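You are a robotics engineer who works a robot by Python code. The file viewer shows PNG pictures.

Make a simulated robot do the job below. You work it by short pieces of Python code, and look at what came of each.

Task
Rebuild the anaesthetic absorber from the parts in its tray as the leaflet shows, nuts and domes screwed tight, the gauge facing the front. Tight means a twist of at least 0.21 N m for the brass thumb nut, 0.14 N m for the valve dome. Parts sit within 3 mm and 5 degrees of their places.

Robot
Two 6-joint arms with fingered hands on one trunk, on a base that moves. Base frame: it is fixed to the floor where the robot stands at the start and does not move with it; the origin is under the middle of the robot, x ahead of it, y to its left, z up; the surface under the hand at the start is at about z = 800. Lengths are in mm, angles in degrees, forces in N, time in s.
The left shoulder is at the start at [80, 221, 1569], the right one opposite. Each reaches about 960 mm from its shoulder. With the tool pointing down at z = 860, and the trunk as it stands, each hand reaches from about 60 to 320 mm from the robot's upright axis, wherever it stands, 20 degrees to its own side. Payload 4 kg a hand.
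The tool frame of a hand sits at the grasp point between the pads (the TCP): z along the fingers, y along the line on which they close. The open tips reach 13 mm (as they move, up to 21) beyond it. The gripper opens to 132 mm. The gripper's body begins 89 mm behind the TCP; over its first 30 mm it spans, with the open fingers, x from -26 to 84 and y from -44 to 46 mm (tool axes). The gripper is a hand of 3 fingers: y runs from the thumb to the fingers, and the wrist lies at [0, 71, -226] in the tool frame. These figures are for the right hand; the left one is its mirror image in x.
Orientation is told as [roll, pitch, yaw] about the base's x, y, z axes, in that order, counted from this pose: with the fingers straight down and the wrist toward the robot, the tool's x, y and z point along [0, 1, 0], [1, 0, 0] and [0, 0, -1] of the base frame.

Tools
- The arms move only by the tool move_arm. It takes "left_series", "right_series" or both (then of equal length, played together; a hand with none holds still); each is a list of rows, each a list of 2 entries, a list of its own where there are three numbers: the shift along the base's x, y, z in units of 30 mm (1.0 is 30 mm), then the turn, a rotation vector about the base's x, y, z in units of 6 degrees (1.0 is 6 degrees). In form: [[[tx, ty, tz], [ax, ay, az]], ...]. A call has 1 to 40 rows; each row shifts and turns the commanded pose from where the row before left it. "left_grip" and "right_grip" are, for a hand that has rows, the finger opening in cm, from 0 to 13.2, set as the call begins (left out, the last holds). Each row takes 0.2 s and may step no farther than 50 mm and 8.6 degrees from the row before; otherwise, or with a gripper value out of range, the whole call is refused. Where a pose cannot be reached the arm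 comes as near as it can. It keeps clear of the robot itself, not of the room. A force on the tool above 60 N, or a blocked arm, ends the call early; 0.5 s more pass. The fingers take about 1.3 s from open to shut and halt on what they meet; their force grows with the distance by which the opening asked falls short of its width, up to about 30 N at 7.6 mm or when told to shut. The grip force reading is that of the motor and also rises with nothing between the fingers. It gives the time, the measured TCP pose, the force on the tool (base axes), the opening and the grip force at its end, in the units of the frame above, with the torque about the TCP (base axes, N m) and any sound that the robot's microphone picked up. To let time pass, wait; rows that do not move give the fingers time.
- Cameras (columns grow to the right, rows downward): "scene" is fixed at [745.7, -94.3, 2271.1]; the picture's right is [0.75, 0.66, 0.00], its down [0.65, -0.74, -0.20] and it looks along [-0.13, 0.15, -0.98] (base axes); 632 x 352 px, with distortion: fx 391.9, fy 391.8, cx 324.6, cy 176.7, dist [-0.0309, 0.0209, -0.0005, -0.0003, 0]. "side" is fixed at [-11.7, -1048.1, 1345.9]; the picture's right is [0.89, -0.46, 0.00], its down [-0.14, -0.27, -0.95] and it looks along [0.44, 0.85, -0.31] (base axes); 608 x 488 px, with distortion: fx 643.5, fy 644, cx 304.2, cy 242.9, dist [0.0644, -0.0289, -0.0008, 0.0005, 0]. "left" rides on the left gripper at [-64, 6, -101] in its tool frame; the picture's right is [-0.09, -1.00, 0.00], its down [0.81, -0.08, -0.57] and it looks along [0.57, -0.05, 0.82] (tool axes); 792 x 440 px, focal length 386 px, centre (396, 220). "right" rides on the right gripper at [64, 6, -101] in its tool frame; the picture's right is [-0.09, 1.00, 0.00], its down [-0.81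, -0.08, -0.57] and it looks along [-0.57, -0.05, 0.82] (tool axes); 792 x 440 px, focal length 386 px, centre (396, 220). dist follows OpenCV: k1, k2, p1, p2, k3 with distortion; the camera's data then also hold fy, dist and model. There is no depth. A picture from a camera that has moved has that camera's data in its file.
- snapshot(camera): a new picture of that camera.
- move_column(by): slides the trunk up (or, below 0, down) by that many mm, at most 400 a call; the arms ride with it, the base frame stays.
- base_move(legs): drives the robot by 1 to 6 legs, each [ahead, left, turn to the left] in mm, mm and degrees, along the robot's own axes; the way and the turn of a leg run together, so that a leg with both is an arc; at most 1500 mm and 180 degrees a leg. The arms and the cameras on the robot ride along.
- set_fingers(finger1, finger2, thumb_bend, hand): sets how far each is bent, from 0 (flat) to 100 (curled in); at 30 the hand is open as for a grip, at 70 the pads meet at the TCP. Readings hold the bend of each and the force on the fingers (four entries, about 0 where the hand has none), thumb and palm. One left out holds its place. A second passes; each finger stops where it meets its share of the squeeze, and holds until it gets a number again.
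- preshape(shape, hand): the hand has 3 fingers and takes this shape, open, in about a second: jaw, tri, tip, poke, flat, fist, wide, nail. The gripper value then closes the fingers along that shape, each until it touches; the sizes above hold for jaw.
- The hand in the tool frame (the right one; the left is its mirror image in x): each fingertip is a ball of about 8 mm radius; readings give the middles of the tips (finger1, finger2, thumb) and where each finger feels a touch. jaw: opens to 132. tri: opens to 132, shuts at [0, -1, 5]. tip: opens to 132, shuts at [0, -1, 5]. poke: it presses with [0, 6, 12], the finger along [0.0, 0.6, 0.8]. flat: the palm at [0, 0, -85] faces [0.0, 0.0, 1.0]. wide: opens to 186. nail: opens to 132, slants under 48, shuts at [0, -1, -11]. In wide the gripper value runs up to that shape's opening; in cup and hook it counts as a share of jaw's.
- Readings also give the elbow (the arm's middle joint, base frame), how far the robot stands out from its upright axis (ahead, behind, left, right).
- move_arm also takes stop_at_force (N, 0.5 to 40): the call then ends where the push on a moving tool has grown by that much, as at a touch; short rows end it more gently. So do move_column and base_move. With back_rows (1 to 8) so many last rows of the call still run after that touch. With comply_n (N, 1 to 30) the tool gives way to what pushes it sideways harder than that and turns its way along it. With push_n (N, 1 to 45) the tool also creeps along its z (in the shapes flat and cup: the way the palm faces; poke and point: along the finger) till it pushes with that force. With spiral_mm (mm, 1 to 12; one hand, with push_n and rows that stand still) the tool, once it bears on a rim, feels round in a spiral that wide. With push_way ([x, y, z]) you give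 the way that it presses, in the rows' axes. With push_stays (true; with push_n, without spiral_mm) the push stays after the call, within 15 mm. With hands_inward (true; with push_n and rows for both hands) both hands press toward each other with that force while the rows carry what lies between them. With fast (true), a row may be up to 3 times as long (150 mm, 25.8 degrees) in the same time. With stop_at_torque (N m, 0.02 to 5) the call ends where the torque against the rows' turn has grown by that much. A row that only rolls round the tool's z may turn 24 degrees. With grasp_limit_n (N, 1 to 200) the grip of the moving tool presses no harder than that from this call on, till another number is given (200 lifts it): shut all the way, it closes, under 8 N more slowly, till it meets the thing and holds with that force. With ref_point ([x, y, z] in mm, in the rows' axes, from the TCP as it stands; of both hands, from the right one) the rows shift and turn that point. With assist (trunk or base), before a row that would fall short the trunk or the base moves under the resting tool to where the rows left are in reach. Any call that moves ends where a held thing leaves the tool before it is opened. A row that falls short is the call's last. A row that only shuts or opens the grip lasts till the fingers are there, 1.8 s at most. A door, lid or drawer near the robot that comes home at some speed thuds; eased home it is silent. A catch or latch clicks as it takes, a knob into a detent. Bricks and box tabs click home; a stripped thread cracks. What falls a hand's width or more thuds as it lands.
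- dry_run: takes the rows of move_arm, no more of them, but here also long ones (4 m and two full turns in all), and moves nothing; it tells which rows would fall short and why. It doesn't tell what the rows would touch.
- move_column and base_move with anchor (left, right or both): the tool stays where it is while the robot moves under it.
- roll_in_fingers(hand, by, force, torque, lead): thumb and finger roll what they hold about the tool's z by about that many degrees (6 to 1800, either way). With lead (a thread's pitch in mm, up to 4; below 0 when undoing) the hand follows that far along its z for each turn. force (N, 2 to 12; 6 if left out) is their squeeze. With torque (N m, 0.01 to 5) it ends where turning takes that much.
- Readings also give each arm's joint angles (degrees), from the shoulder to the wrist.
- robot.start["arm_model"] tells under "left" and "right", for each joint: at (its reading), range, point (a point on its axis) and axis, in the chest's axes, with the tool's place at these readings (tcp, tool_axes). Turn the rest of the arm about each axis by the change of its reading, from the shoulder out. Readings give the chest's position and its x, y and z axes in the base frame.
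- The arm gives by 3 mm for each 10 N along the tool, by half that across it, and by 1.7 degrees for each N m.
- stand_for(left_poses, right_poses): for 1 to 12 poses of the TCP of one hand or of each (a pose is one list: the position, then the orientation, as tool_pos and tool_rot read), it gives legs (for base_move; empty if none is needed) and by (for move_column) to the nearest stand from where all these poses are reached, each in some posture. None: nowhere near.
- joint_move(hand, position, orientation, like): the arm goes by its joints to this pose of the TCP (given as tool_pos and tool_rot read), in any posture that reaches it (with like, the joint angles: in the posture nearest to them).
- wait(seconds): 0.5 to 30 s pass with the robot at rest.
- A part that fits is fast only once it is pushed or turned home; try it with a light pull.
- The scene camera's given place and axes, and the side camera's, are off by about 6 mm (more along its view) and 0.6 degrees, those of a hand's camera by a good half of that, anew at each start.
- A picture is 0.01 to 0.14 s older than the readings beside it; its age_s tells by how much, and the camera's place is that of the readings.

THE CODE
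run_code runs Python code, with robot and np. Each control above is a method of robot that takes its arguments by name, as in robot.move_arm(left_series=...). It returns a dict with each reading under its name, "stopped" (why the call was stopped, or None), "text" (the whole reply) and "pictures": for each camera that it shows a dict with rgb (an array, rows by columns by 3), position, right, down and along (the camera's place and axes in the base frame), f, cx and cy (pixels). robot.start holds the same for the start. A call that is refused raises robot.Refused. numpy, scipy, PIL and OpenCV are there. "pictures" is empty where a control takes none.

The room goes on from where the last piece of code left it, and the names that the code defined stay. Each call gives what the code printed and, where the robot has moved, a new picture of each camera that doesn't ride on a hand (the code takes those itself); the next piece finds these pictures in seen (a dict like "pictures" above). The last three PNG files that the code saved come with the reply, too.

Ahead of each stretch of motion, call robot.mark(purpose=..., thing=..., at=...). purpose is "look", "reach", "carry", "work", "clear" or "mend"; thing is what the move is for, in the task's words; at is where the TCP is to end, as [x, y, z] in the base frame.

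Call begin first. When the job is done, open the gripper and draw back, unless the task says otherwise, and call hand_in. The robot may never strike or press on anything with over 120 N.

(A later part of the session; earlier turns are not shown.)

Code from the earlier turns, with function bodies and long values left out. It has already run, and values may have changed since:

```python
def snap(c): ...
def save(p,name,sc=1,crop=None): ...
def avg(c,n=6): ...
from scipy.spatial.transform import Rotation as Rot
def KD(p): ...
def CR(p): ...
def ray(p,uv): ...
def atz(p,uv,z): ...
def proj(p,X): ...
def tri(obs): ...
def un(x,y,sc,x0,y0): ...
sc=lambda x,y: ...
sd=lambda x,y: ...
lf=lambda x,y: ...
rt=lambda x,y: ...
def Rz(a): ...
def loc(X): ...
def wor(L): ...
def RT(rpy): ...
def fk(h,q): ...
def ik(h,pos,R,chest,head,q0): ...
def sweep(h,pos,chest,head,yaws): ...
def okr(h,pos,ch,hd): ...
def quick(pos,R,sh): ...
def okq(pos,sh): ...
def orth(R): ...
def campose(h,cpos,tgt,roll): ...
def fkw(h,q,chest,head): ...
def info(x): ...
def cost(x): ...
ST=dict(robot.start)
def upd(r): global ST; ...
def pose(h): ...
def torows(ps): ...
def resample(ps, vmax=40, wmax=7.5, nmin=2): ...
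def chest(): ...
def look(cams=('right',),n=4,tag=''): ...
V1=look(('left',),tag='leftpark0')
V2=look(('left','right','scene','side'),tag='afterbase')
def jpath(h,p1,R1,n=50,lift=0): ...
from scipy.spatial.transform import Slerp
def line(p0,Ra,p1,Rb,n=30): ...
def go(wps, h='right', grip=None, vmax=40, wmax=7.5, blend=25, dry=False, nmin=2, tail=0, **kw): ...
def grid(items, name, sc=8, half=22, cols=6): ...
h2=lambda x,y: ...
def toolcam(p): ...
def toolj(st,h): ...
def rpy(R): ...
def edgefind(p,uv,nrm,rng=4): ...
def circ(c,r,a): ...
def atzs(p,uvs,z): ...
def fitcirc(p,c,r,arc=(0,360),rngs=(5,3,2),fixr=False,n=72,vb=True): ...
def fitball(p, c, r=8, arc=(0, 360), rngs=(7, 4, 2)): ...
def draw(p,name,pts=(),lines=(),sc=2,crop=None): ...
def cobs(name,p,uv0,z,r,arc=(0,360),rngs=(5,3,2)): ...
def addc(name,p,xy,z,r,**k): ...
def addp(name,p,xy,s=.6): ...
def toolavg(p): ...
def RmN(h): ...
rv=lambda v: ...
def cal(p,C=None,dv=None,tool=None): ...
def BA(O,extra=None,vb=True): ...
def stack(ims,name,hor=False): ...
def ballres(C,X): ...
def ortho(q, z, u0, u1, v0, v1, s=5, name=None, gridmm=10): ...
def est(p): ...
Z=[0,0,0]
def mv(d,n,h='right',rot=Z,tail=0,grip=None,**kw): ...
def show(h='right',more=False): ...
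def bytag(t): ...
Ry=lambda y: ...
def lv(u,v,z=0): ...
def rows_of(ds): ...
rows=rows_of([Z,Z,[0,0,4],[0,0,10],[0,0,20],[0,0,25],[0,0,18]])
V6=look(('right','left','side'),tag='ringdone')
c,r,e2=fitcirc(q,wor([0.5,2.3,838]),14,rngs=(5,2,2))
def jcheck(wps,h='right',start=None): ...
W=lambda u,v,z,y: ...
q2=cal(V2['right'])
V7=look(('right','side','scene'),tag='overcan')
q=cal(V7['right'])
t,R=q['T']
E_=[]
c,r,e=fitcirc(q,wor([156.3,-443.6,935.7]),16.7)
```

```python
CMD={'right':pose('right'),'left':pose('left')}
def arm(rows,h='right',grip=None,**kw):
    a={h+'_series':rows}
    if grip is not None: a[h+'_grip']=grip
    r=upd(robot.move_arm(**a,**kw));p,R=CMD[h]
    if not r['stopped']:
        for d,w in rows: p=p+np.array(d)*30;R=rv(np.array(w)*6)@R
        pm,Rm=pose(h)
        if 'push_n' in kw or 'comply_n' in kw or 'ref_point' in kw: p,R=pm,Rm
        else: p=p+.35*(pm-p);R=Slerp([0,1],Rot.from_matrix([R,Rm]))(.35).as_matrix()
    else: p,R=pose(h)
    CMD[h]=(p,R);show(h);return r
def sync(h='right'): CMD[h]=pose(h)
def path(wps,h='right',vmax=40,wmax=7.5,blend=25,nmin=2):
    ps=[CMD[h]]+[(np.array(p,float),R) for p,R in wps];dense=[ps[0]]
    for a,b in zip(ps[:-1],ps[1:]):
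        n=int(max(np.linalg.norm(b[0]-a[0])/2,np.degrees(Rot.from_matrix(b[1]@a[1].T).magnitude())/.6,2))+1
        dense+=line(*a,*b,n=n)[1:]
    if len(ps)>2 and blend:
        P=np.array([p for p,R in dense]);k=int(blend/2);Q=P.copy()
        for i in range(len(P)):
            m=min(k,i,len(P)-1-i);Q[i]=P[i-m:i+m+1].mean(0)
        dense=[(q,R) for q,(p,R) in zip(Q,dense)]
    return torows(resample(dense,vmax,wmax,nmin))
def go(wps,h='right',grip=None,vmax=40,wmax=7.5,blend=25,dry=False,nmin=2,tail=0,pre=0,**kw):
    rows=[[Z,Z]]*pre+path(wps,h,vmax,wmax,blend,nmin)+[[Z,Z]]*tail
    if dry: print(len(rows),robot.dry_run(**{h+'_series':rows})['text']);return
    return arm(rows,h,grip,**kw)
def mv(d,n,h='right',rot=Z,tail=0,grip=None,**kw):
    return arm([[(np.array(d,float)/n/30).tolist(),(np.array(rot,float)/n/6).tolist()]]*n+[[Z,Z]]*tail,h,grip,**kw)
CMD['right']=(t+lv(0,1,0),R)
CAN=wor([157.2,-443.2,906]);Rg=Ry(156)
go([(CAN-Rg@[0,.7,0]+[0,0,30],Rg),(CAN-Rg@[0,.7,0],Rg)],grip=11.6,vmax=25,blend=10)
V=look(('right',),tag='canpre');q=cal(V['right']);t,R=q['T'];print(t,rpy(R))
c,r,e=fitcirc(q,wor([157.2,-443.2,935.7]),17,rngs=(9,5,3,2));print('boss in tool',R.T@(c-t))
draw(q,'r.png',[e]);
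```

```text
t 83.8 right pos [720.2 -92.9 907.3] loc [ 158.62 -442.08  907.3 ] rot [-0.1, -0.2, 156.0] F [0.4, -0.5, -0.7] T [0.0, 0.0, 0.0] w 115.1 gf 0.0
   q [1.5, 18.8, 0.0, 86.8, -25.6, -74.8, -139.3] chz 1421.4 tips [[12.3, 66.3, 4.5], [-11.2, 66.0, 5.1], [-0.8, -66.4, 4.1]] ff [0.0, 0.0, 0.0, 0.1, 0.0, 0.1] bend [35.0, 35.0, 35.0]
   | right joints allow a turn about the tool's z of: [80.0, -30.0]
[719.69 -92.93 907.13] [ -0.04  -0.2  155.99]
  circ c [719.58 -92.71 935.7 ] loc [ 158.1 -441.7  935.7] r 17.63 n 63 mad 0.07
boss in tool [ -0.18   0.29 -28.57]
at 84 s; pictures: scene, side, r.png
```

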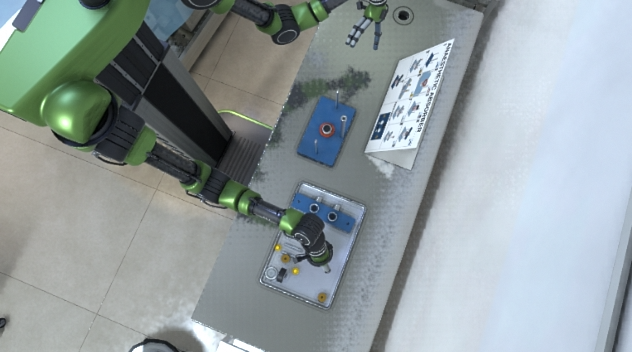

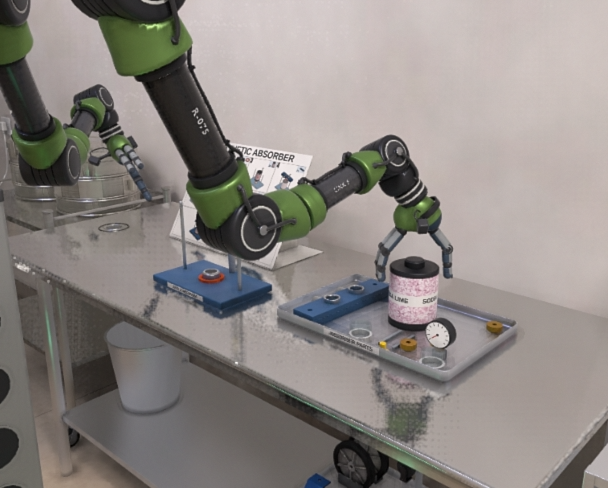

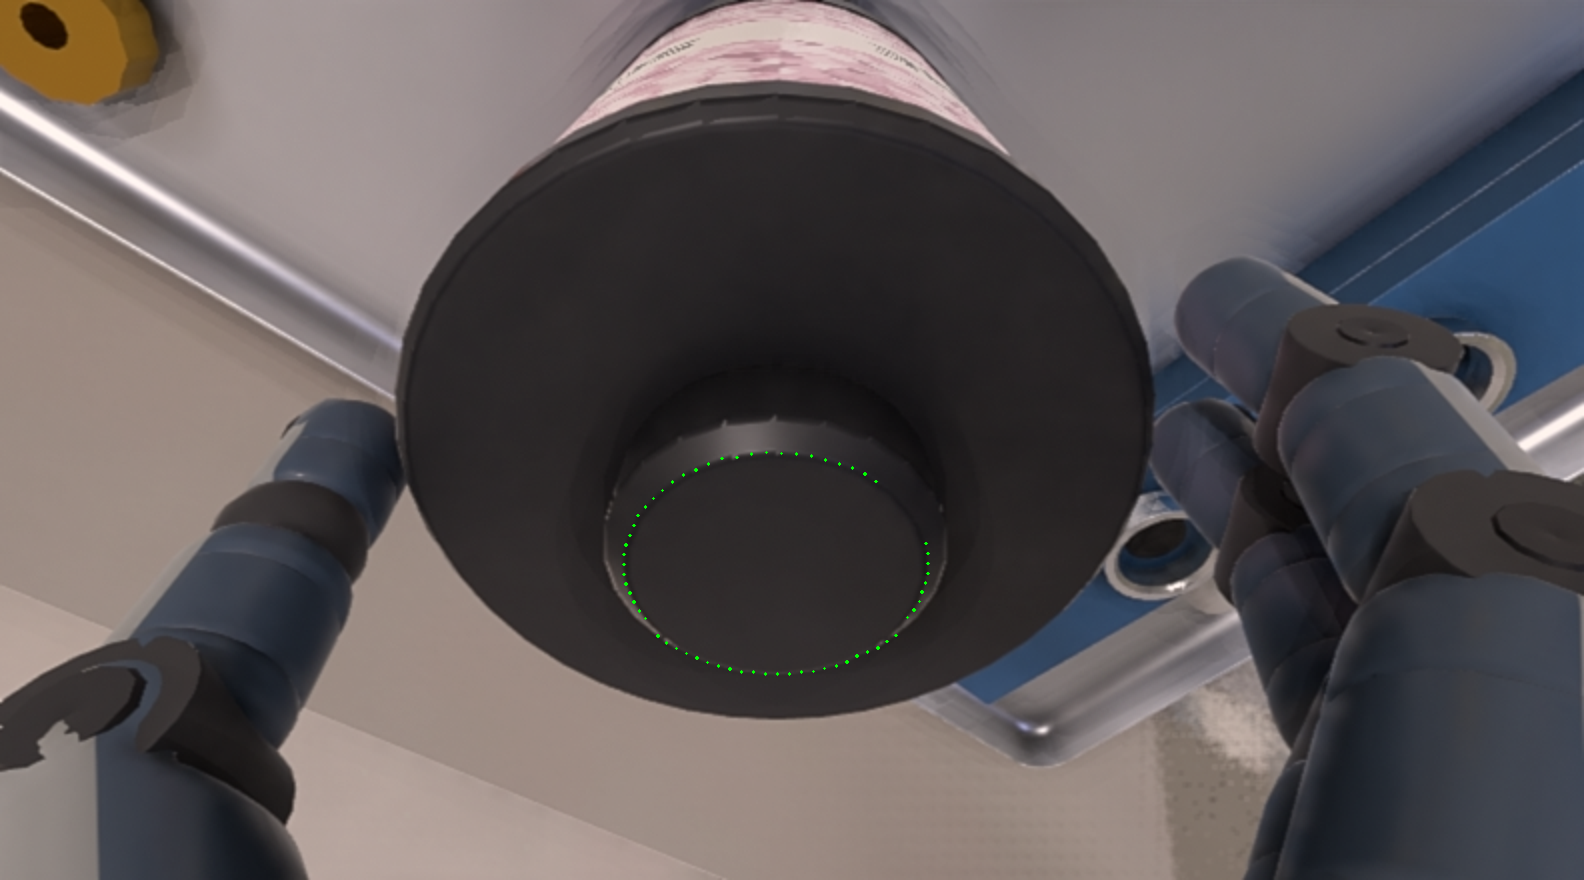

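```python
mv(Z,1,grip=7.5,grasp_limit_n=25)
Vg=look(('right',),tag='cangrip')
robot.mark(purpose='carry',thing='canister',at=[429,278,929])
arm(rows_of([[0,0,4],[0,0,10],[0,0,18],[0,0,18],[0,0,10],Z,Z]))
V=look(('right','side'),tag='canheld');q=cal(V['right']);t,R=q['T'];print(t,rpy(R))
def cfit(q,zt,r,arc=(0,360),rngs=(9,5,3,2),xy=(0,0),fixr=False):
    t,R=q['T'];c,r,e=fitcirc(q,t+R@[xy[0],xy[1],zt],r,arc=arc,rngs=rngs,fixr=fixr,vb=False);print('   in tool',R.T@(c-t),'r %.2f'%r,len(e));return c,r,e
for qq in (cal(Vg['right']),q):
    for zt in (-29,-32): c,r,e=cfit(qq,zt,17)
draw(q,'r.png',[e]);save(V['side'],'s.png',6,(350,150,480,340))
```

```text
t 85.5 right pos [720.1 -92.8 907.1] loc [ 158.56 -441.95  907.1 ] rot [-0.1, -0.1, 155.9] F [1.0, 1.0, 0.9] T [0.1, 0.21, -0.04] w 83.5 gf 25.0
   q [1.5, 18.6, 0.0, 87.0, -25.6, -74.6, -139.2] chz 1421.4 tips [[12.1, 51.2, 5.2], [-12.2, 50.4, 5.2], [-0.6, -51.5, 3.8]] ff [13.0, 12.6, 0.0, 0.0, 26.1, 0.0] bend [44.0, 44.0, 46.0]
   | right_mean force: [0.56, 0.2, -0.16]
   | right_touch: [[11.3, 45.5, 4.6], [-10.7, 44.7, 6.0], [1.7, -44.9, 3.0]]
   | right joints allow a turn about the tool's z of: [80.0, -30.0]
t 87.0 right pos [721.1 -94.3 965.8] loc [ 159.03 -443.69  965.8 ] rot [-0.2, 0.1, 155.9] F [0.0, -0.3, -7.4] T [0.04, -0.05, -0.03] w 83.5 gf 25.3
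   q [1.7, 20.7, 0.0, 94.2, -24.9, -82.7, -143.3] chz 1420.3 tips [[12.1, 51.2, 5.2], [-12.2, 50.4, 5.2], [-0.6, -51.5, 3.8]] ff [13.3, 12.7, 0.1, 0.1, 26.0, 0.0] bend [44.0, 44.0, 46.0]
   | right_mean force: [-0.02, -0.21, -6.84]
   | right_touch: [[11.1, 45.6, 4.8], [-9.7, 44.8, 5.3], [1.0, -45.2, 2.8]]
   | right joints allow a turn about the tool's z of: [60.0, -20.0]
[720.69 -94.82 966.23] [ -0.2    0.2  155.97]
   in tool [  0.05   0.62 -29.  ] r 17.66 62
   in tool [  2.98   0.93 -32.  ] r 16.83 64
   in tool [  0.58   0.74 -29.  ] r 17.57 68
   in tool [  3.51   1.09 -32.02] r 16.77 66
at 87 s; pictures: scene, side, r.png, s.png
```

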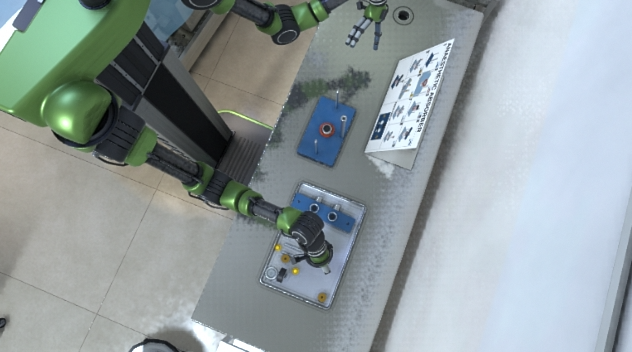

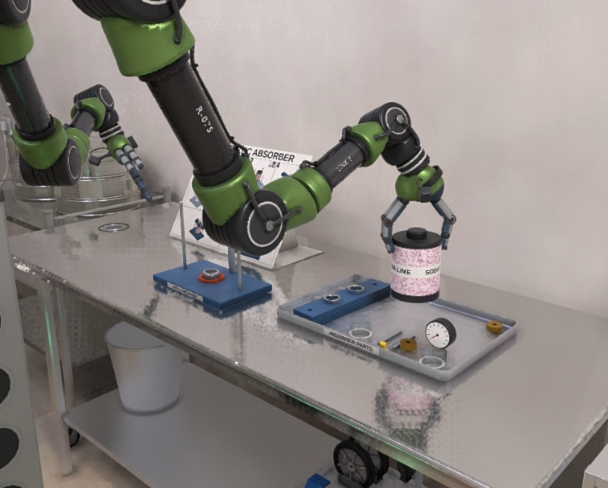

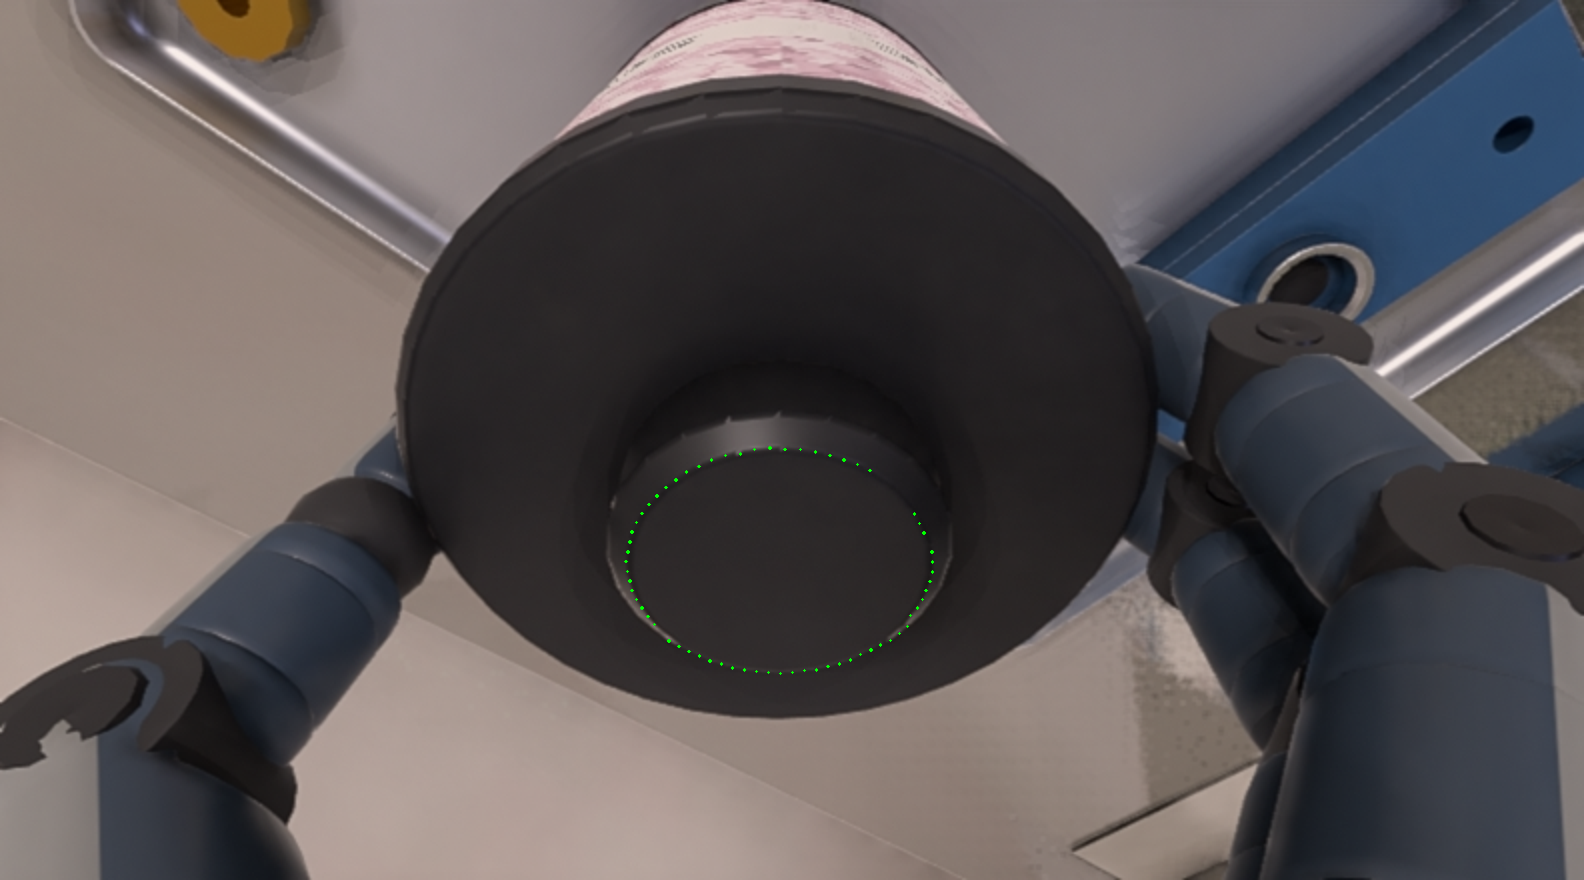

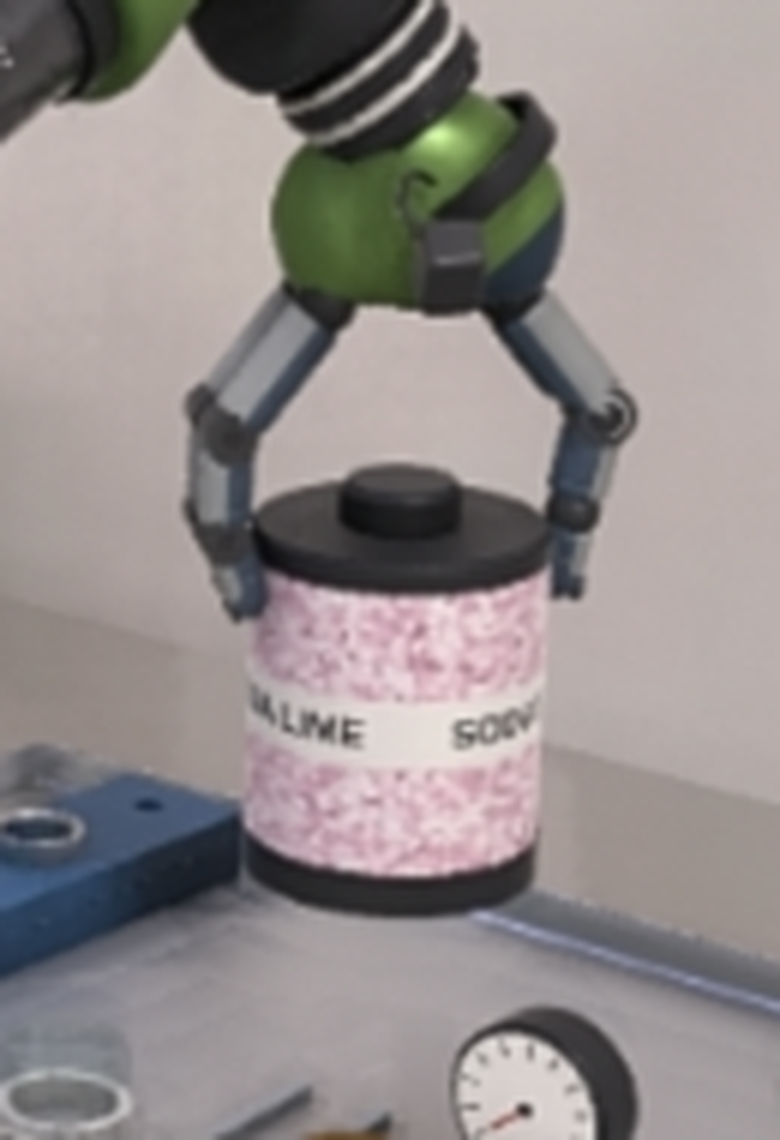

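```python
canT=np.array([0.8,0.6,0]);SP=wor([0.4,2.2,0]);Rg=Ry(158)
tg=SP-Rg@canT
go([W(150,-425,972,156),W(-78,-150,972,164),W(-80,-50,970,164),W(-30,1,958,159),(np.r_[tg[:2],950]+lv(-1.5,0),Rg)],vmax=32,blend=40)
V8=look(('right','left','side'),tag='canover');q=cal(V8['right']);t,R=q['T'];print(t,loc(t),rpy(R))
c,r,e=cfit(q,-29,17)
draw(q,'r.png',[e]);draw(V8['left'],'l.png',sc=5,crop=(170,0,480,230));
```

```text
t 91.7 right pos [429.5 279.9 948.7] loc [  1.24   3.7  948.7 ] rot [-0.1, 0.2, 158.2] F [0.1, -0.4, -7.2] T [0.04, 0.0, 0.02] w 83.4 gf 24.9
   q [-52.2, 27.0, 0.0, 81.2, -42.0, -105.0, -100.2] chz 1420.7 tips [[12.1, 51.2, 5.2], [-12.2, 50.4, 5.2], [-0.6, -51.5, 3.8]] ff [13.6, 12.8, 0.0, 0.0, 26.0, 0.0] bend [44.0, 44.0, 46.0]
   | right_touch: [[10.7, 45.7, 4.7], [-10.3, 45.8, 5.0], [1.2, -44.9, 3.3]]
   | right joints allow a turn about the tool's z of: [20.0, -70.0]
[428.98 279.4  949.12] [  0.59   3.39 949.12] [ -0.14   0.23 158.27]
   in tool [  1.35   0.98 -29.01] r 17.51 62
at 92 s; pictures: scene, side, r.png, l.png
```

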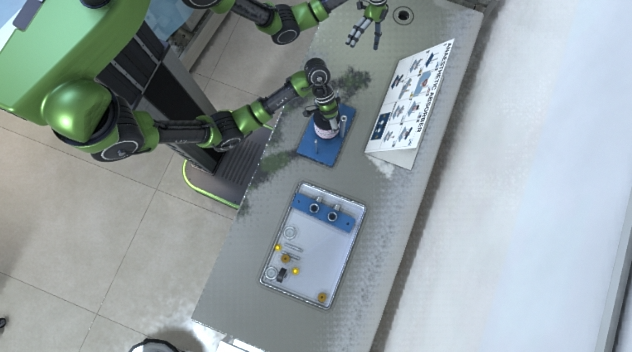

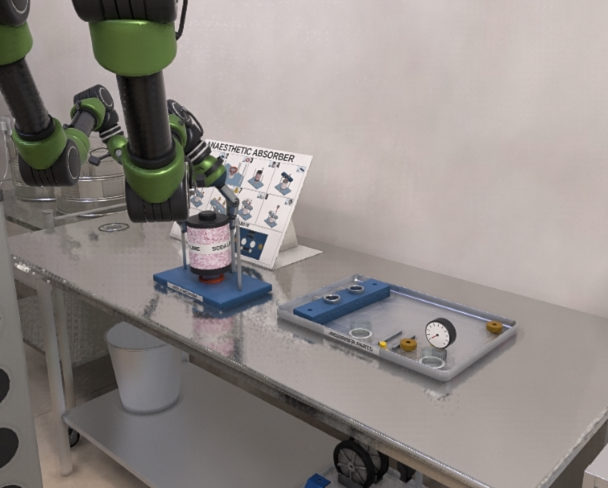

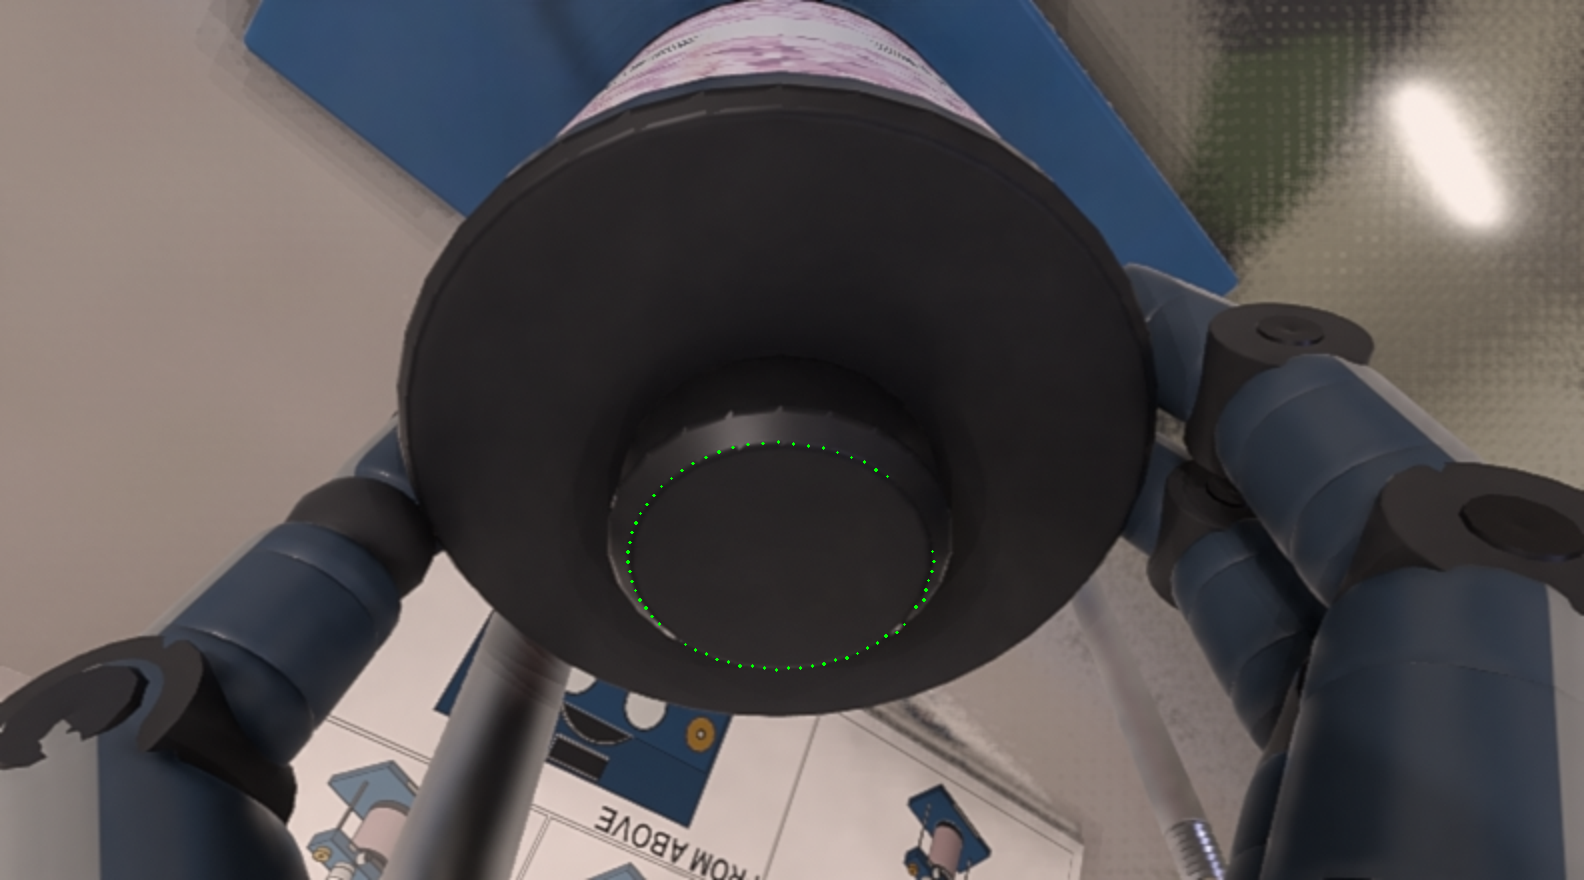

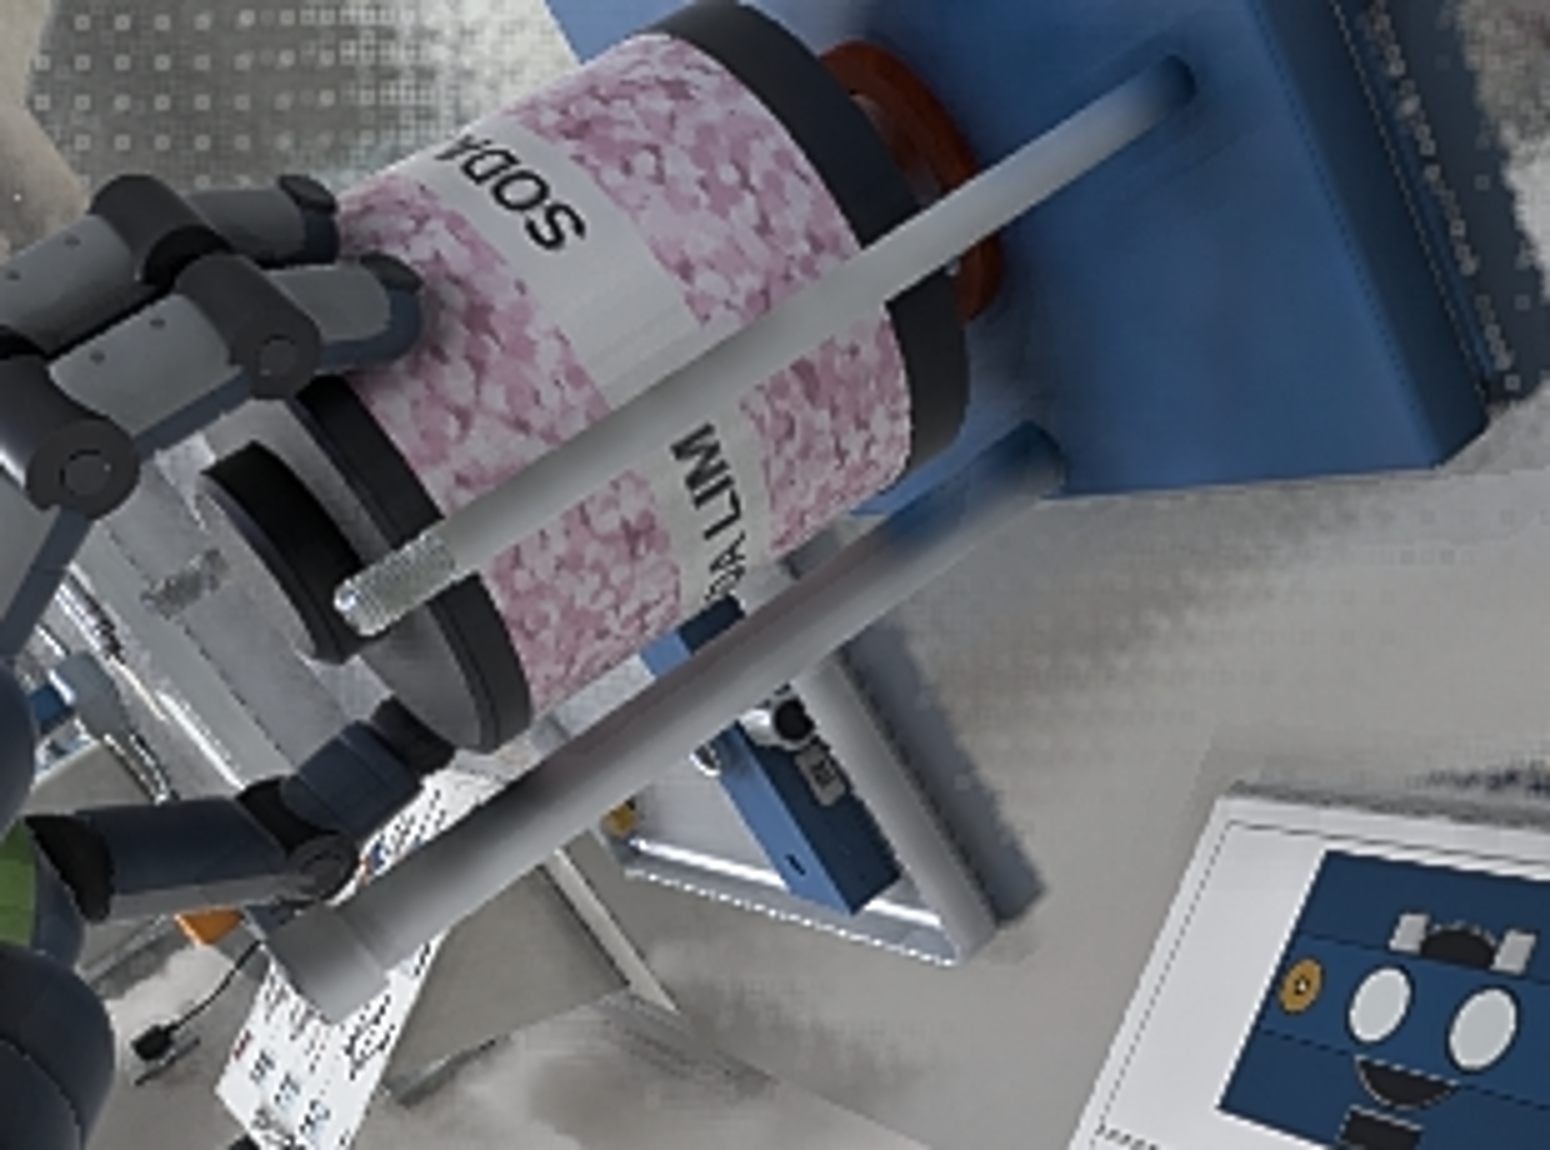

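```python
rows=rows_of([lv(-0.3,-2.0,-3)]+[[0,0,-3]]*5+[[0,0,-1.5]]*3)
arm(rows,stop_at_force=8)
V=look(('right','left'),tag='canset');q=cal(V['right']);t,R=q['T'];print(t,loc(t),rpy(R))
c,r,e=cfit(q,-29,17);draw(V['left'],'l.png',sc=5,crop=(170,0,480,230));
```

```text
t 93.7 right pos [428.2 278.4 929.6] loc [ -0.47   2.69 929.6 ] rot [-0.2, 0.2, 158.2] F [2.2, 0.9, -2.5] T [0.04, 0.05, 0.03] w 83.2 gf 25.0
   q [-52.2, 26.3, 0.0, 79.1, -41.4, -102.7, -98.2] chz 1420.8 tips [[12.1, 51.2, 5.2], [-12.2, 50.4, 5.2], [-0.6, -51.5, 3.8]] ff [13.5, 12.6, 0.0, 0.1, 26.2, 0.1] bend [44.0, 44.0, 46.0]
   | right_touch: [[11.0, 45.3, 5.5], [-10.1, 45.1, 4.5], [0.8, -44.9, 2.9]]
   | right joints allow a turn about the tool's z of: [20.0, -70.0]
[427.69 278.08 929.97] [ -1.05   2.55 929.97] [ -0.24   0.23 158.28]
   in tool [  1.23   0.9  -29.01] r 17.59 60
at 94 s; pictures: scene, side, l.png
```

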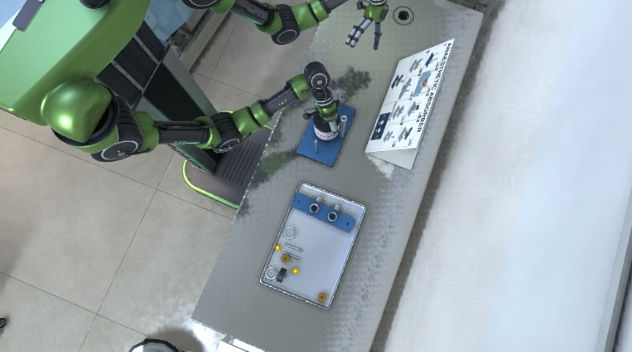

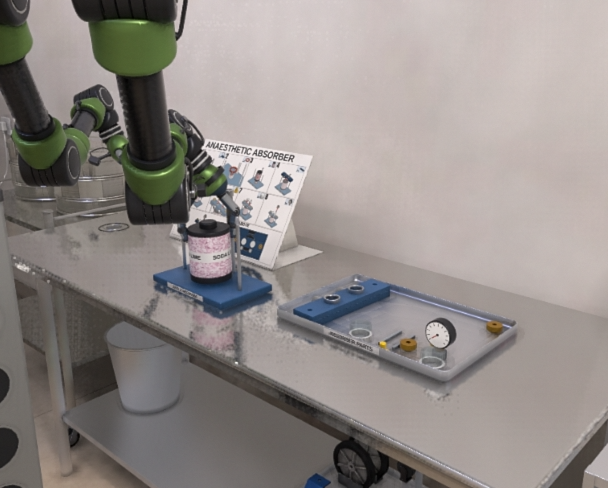

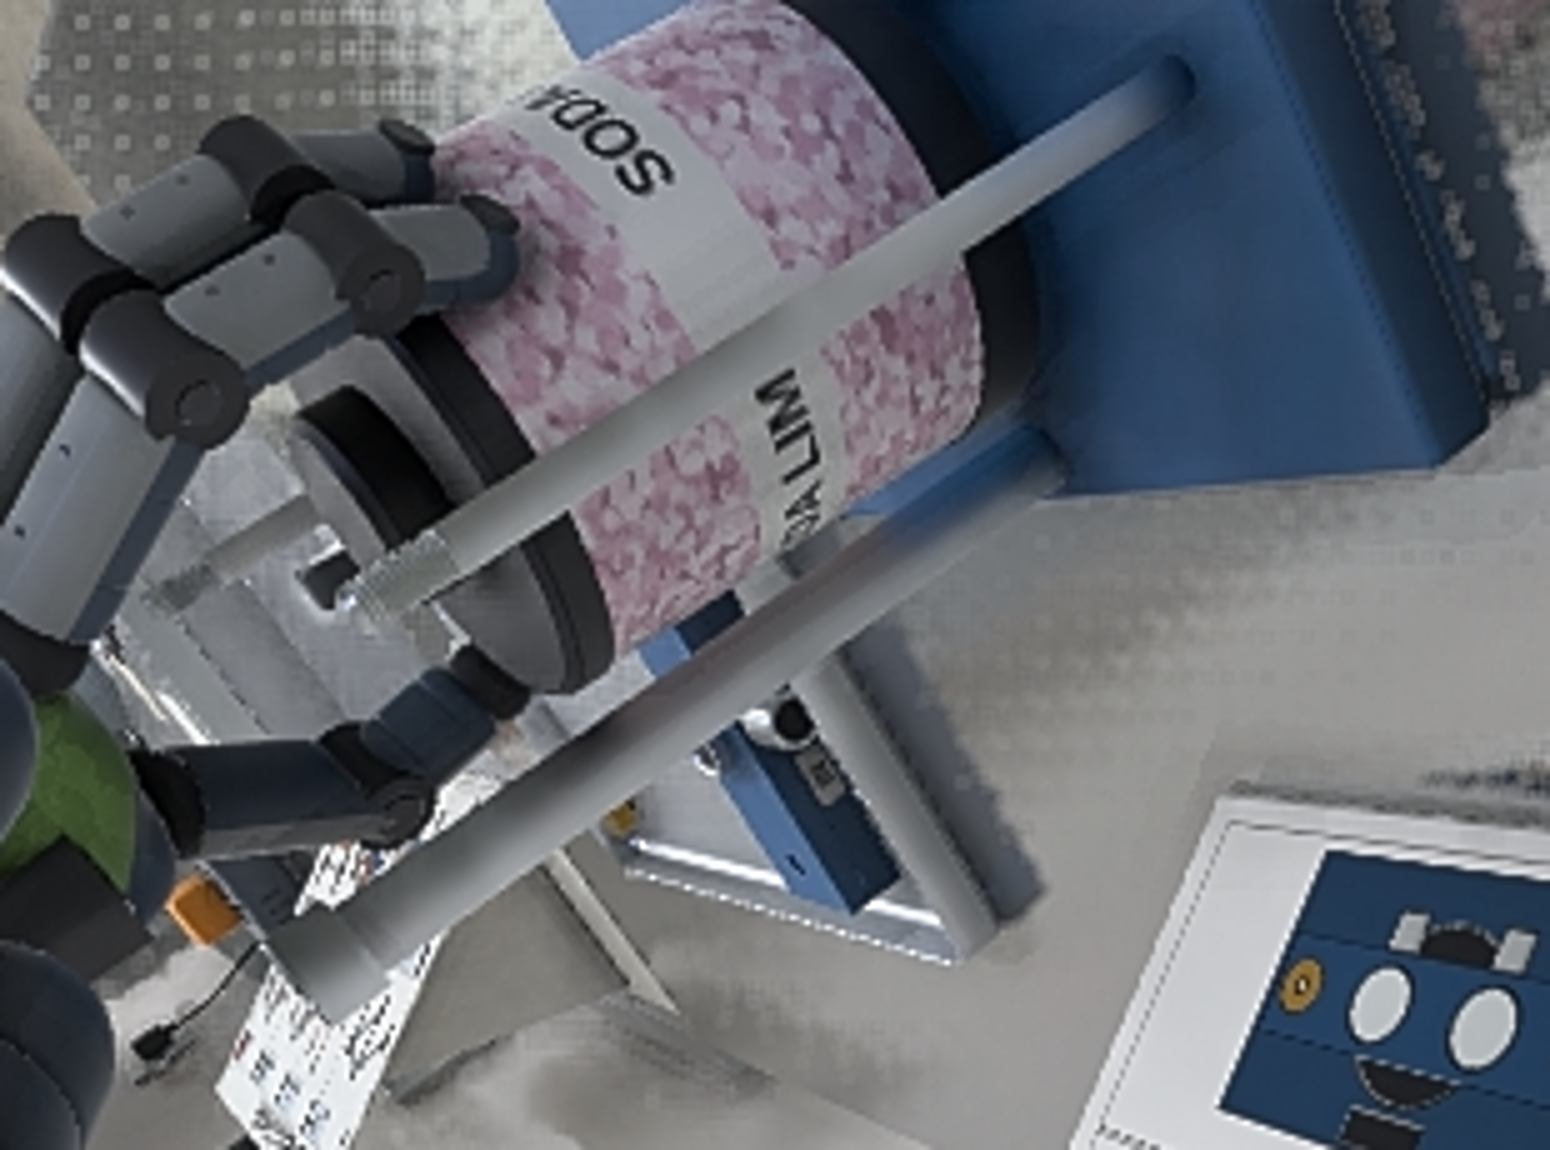

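```python
robot.mark(purpose='work',thing='canister',at=[429,278,928])
arm(rows_of([lv(1.2,0,-1),[0,0,-1],[0,0,-1],[0,0,-1]]),stop_at_force=10)
print('---')
if ST['right_tool_pos'][2]>926.5:
    robot.mark(purpose='clear',thing='canister',at=[429,278,1010])
    go([W(0,2,1012,158)],grip=11.2,pre=2,vmax=30)
    V9=look(('right','left','side'),tag='candone');q=cal(V9['right']);t,R=q['T'];print(t,loc(t),rpy(R))
    for z in (958,961): c,r,e=fitcirc(q,wor([0.4,2.2,z]),17,rngs=(9,5,3,2))
    draw(q,'r.png',[e]);save(V9['side'],'s.png',8,(140,170,290,320))
```

```text
t 94.7 right pos [430.2 278.9 928.2] loc [  1.58   2.53 928.2 ] rot [-0.3, -0.2, 158.3] F [1.2, 1.6, 5.6] T [0.09, 0.25, -0.02] w 82.9 gf 25.1
   q [-52.0, 26.4, 0.0, 78.7, -41.1, -102.4, -98.1] chz 1421.0 tips [[12.1, 51.2, 5.2], [-12.2, 50.4, 5.2], [-0.6, -51.5, 3.8]] ff [13.3, 12.6, 0.1, 0.0, 26.4, 0.0] bend [44.0, 45.0, 46.0]
   | right_touch: [[11.2, 46.1, 4.6], [-10.3, 45.5, 5.1], [1.3, -46.3, 2.7]]
   | right joints allow a turn about the tool's z of: [20.0, -70.0]
---
t 98.3 right pos [ 429.4  276.4 1009.3] loc [   0.03    0.41 1009.3 ] rot [-0.1, -0.1, 158.3] F [0.0, 0.0, 0.7] T [0.01, 0.02, 0.04] w 109.7 gf 0.1
   q [-51.9, 29.6, 0.0, 87.6, -43.5, -111.5, -106.8] chz 1420.9 tips [[12.3, 63.1, 5.5], [-12.2, 63.3, 5.1], [0.2, -65.5, 3.1]] ff [0.0, 0.0, 0.0, 0.0, 0.0, 0.1] bend [36.0, 36.0, 37.0]
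   | right joints allow a turn about the tool's z of: [0.0, -70.0]
[ 429.44  276.64 1009.93] [   0.15    0.62 1009.93] [ -0.08  -0.09 158.38]
  circ c [429.93 278.47 958.  ] loc [  1.19   2.2  958.  ] r 18.15 n 51 mad 0.12
  circ c [428.97 275.54 961.  ] loc [ -0.65  -0.26 961.  ] r 19.45 n 70 mad 0.11
at 98 s; pictures: scene, side, r.png, s.png
```

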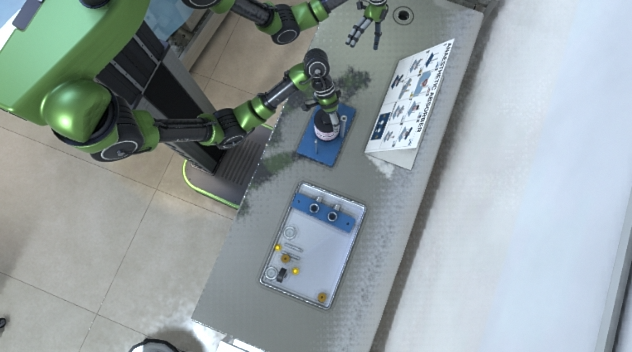

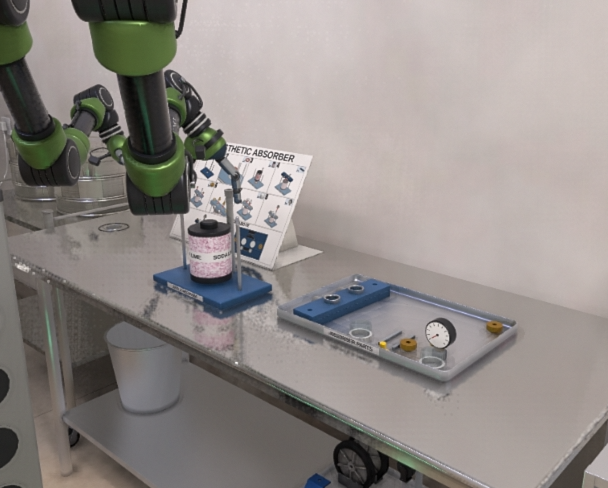

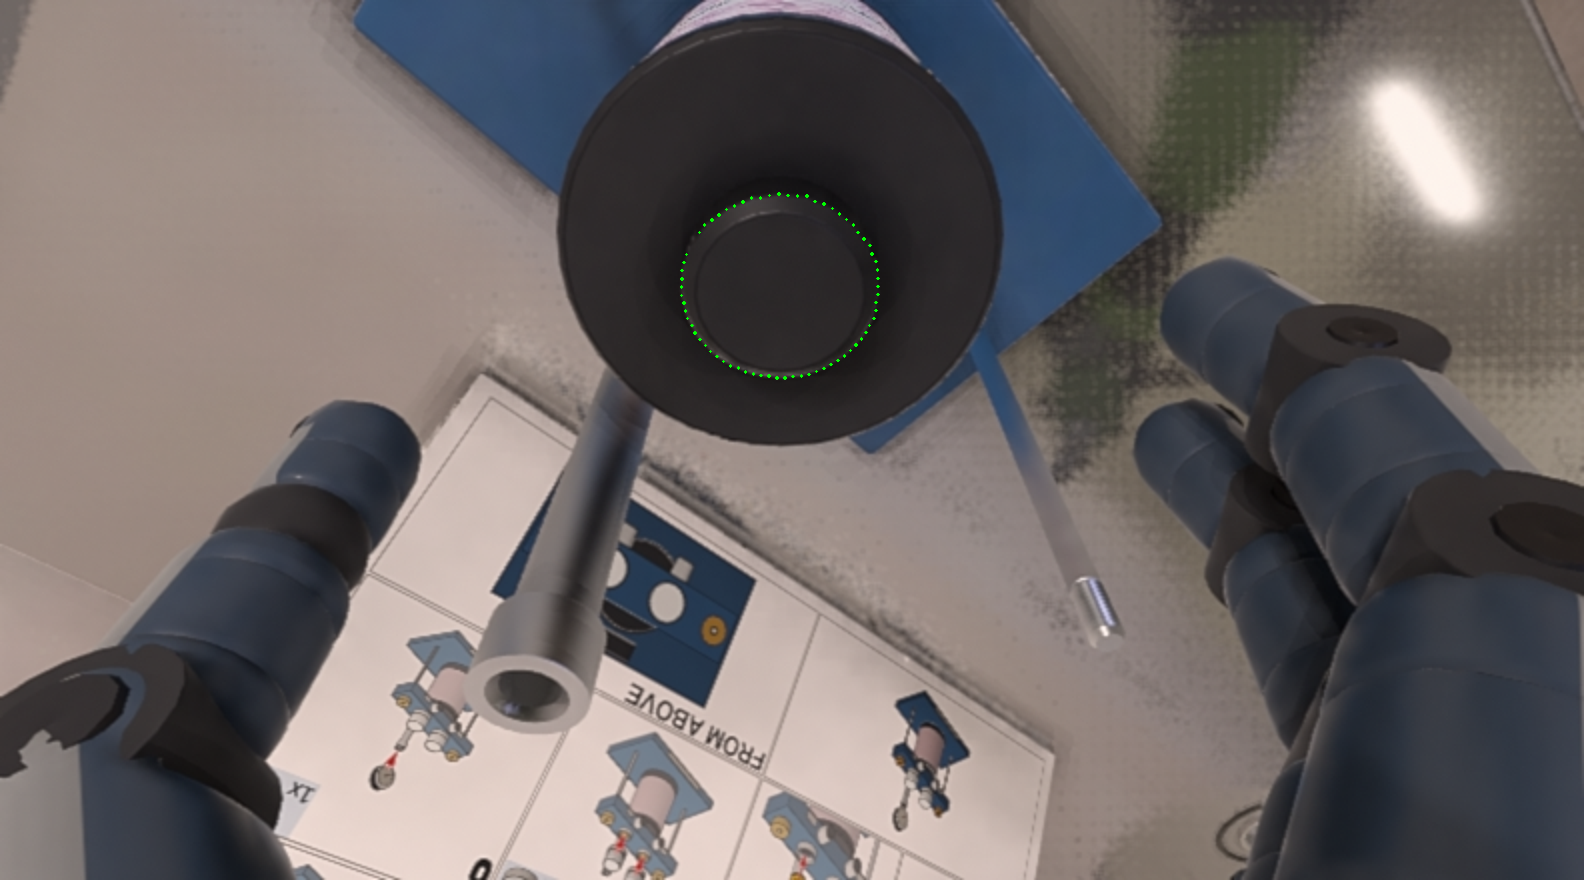

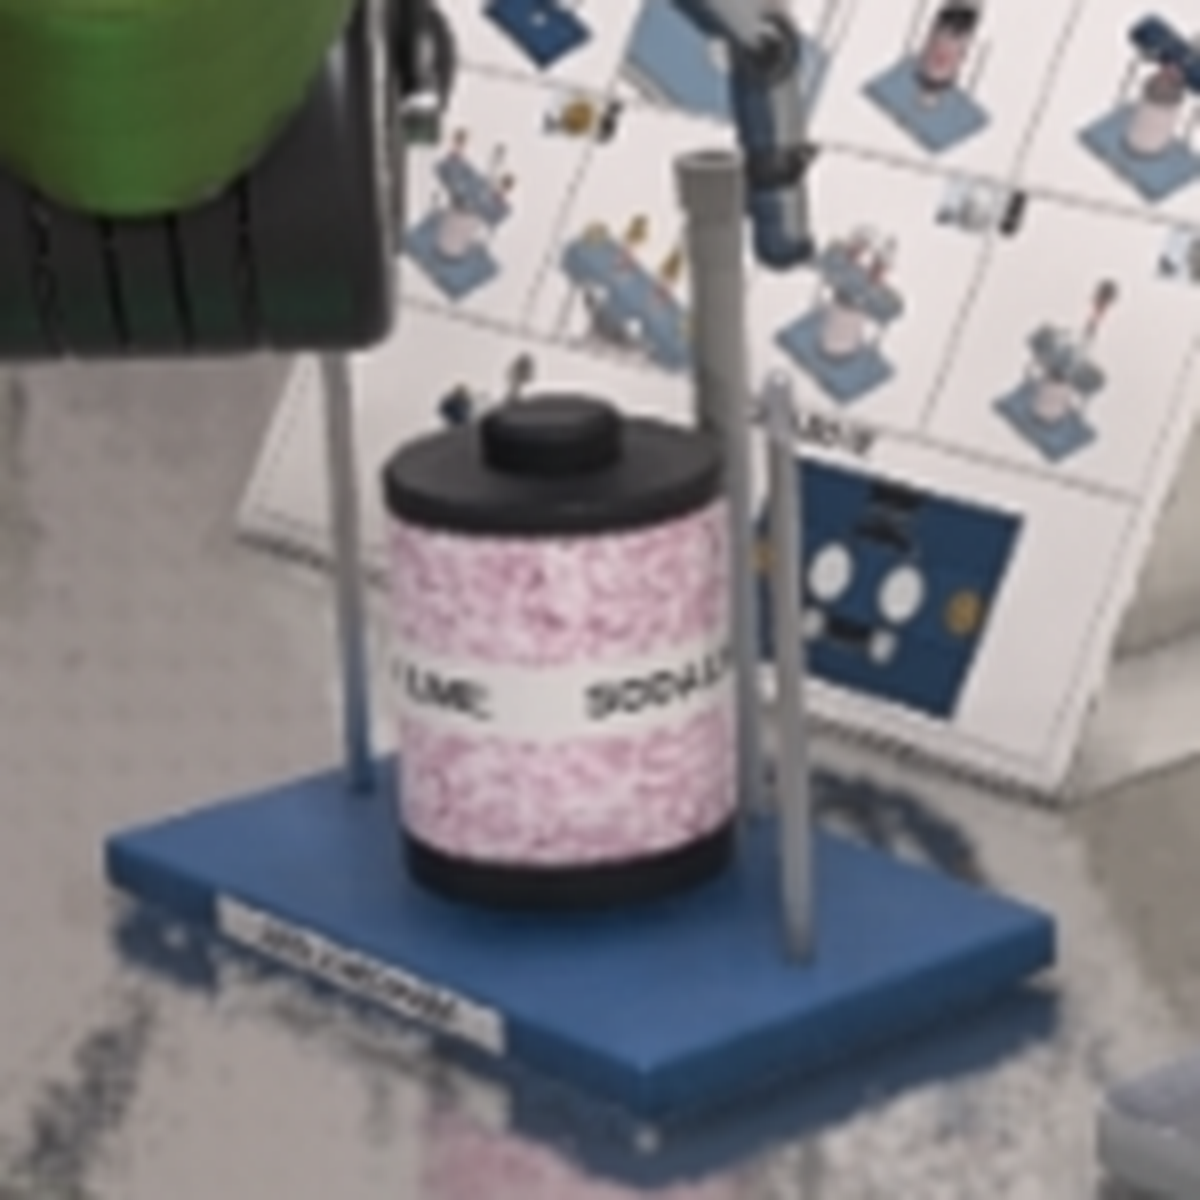

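```python
q9=cal(V9['right']);ql=cal(V9['left']);qs=cal(V9['side'])
c,r,e=fitcirc(q9,atz(q9,h2(528,693),1018),10.5,rngs=(4,2,2));uvpost=proj(q9,c)[0]
print('post',loc(tri([(q9,uvpost),(cal(V1['left']),h2(788.7,124.5)),(cal(V2['left']),h2(691.7,231.5))])[0]))
ims=[draw(V9['right'],None,sc=10,crop=(525,275,585,335)),draw(V8['left'],None,sc=10,crop=(190,80,280,140))]
stack(ims,'a.png',True)
i1=ortho(cal(V7['right']),830,-20,250,-350,-240,5);i2=ortho(cal(bytag('canheld')['right']),830,-20,250,-350,-240,5);i3=ortho(cal(V1['left']),830,-20,250,-350,-240,5)
stack([i1,i2,i3],'b.png',True)
draw(V1['left'],'c.png',sc=8,crop=(370,20,500,180));
```

```text
circ c [ 490.94  300.76 1018.  ] loc [  66.12    3.99 1018.  ] r 10.93 n 66 mad 0.12
post [  61.82    3.09 1019.5 ]
at 98 s; pictures: a.png, b.png, c.png
```

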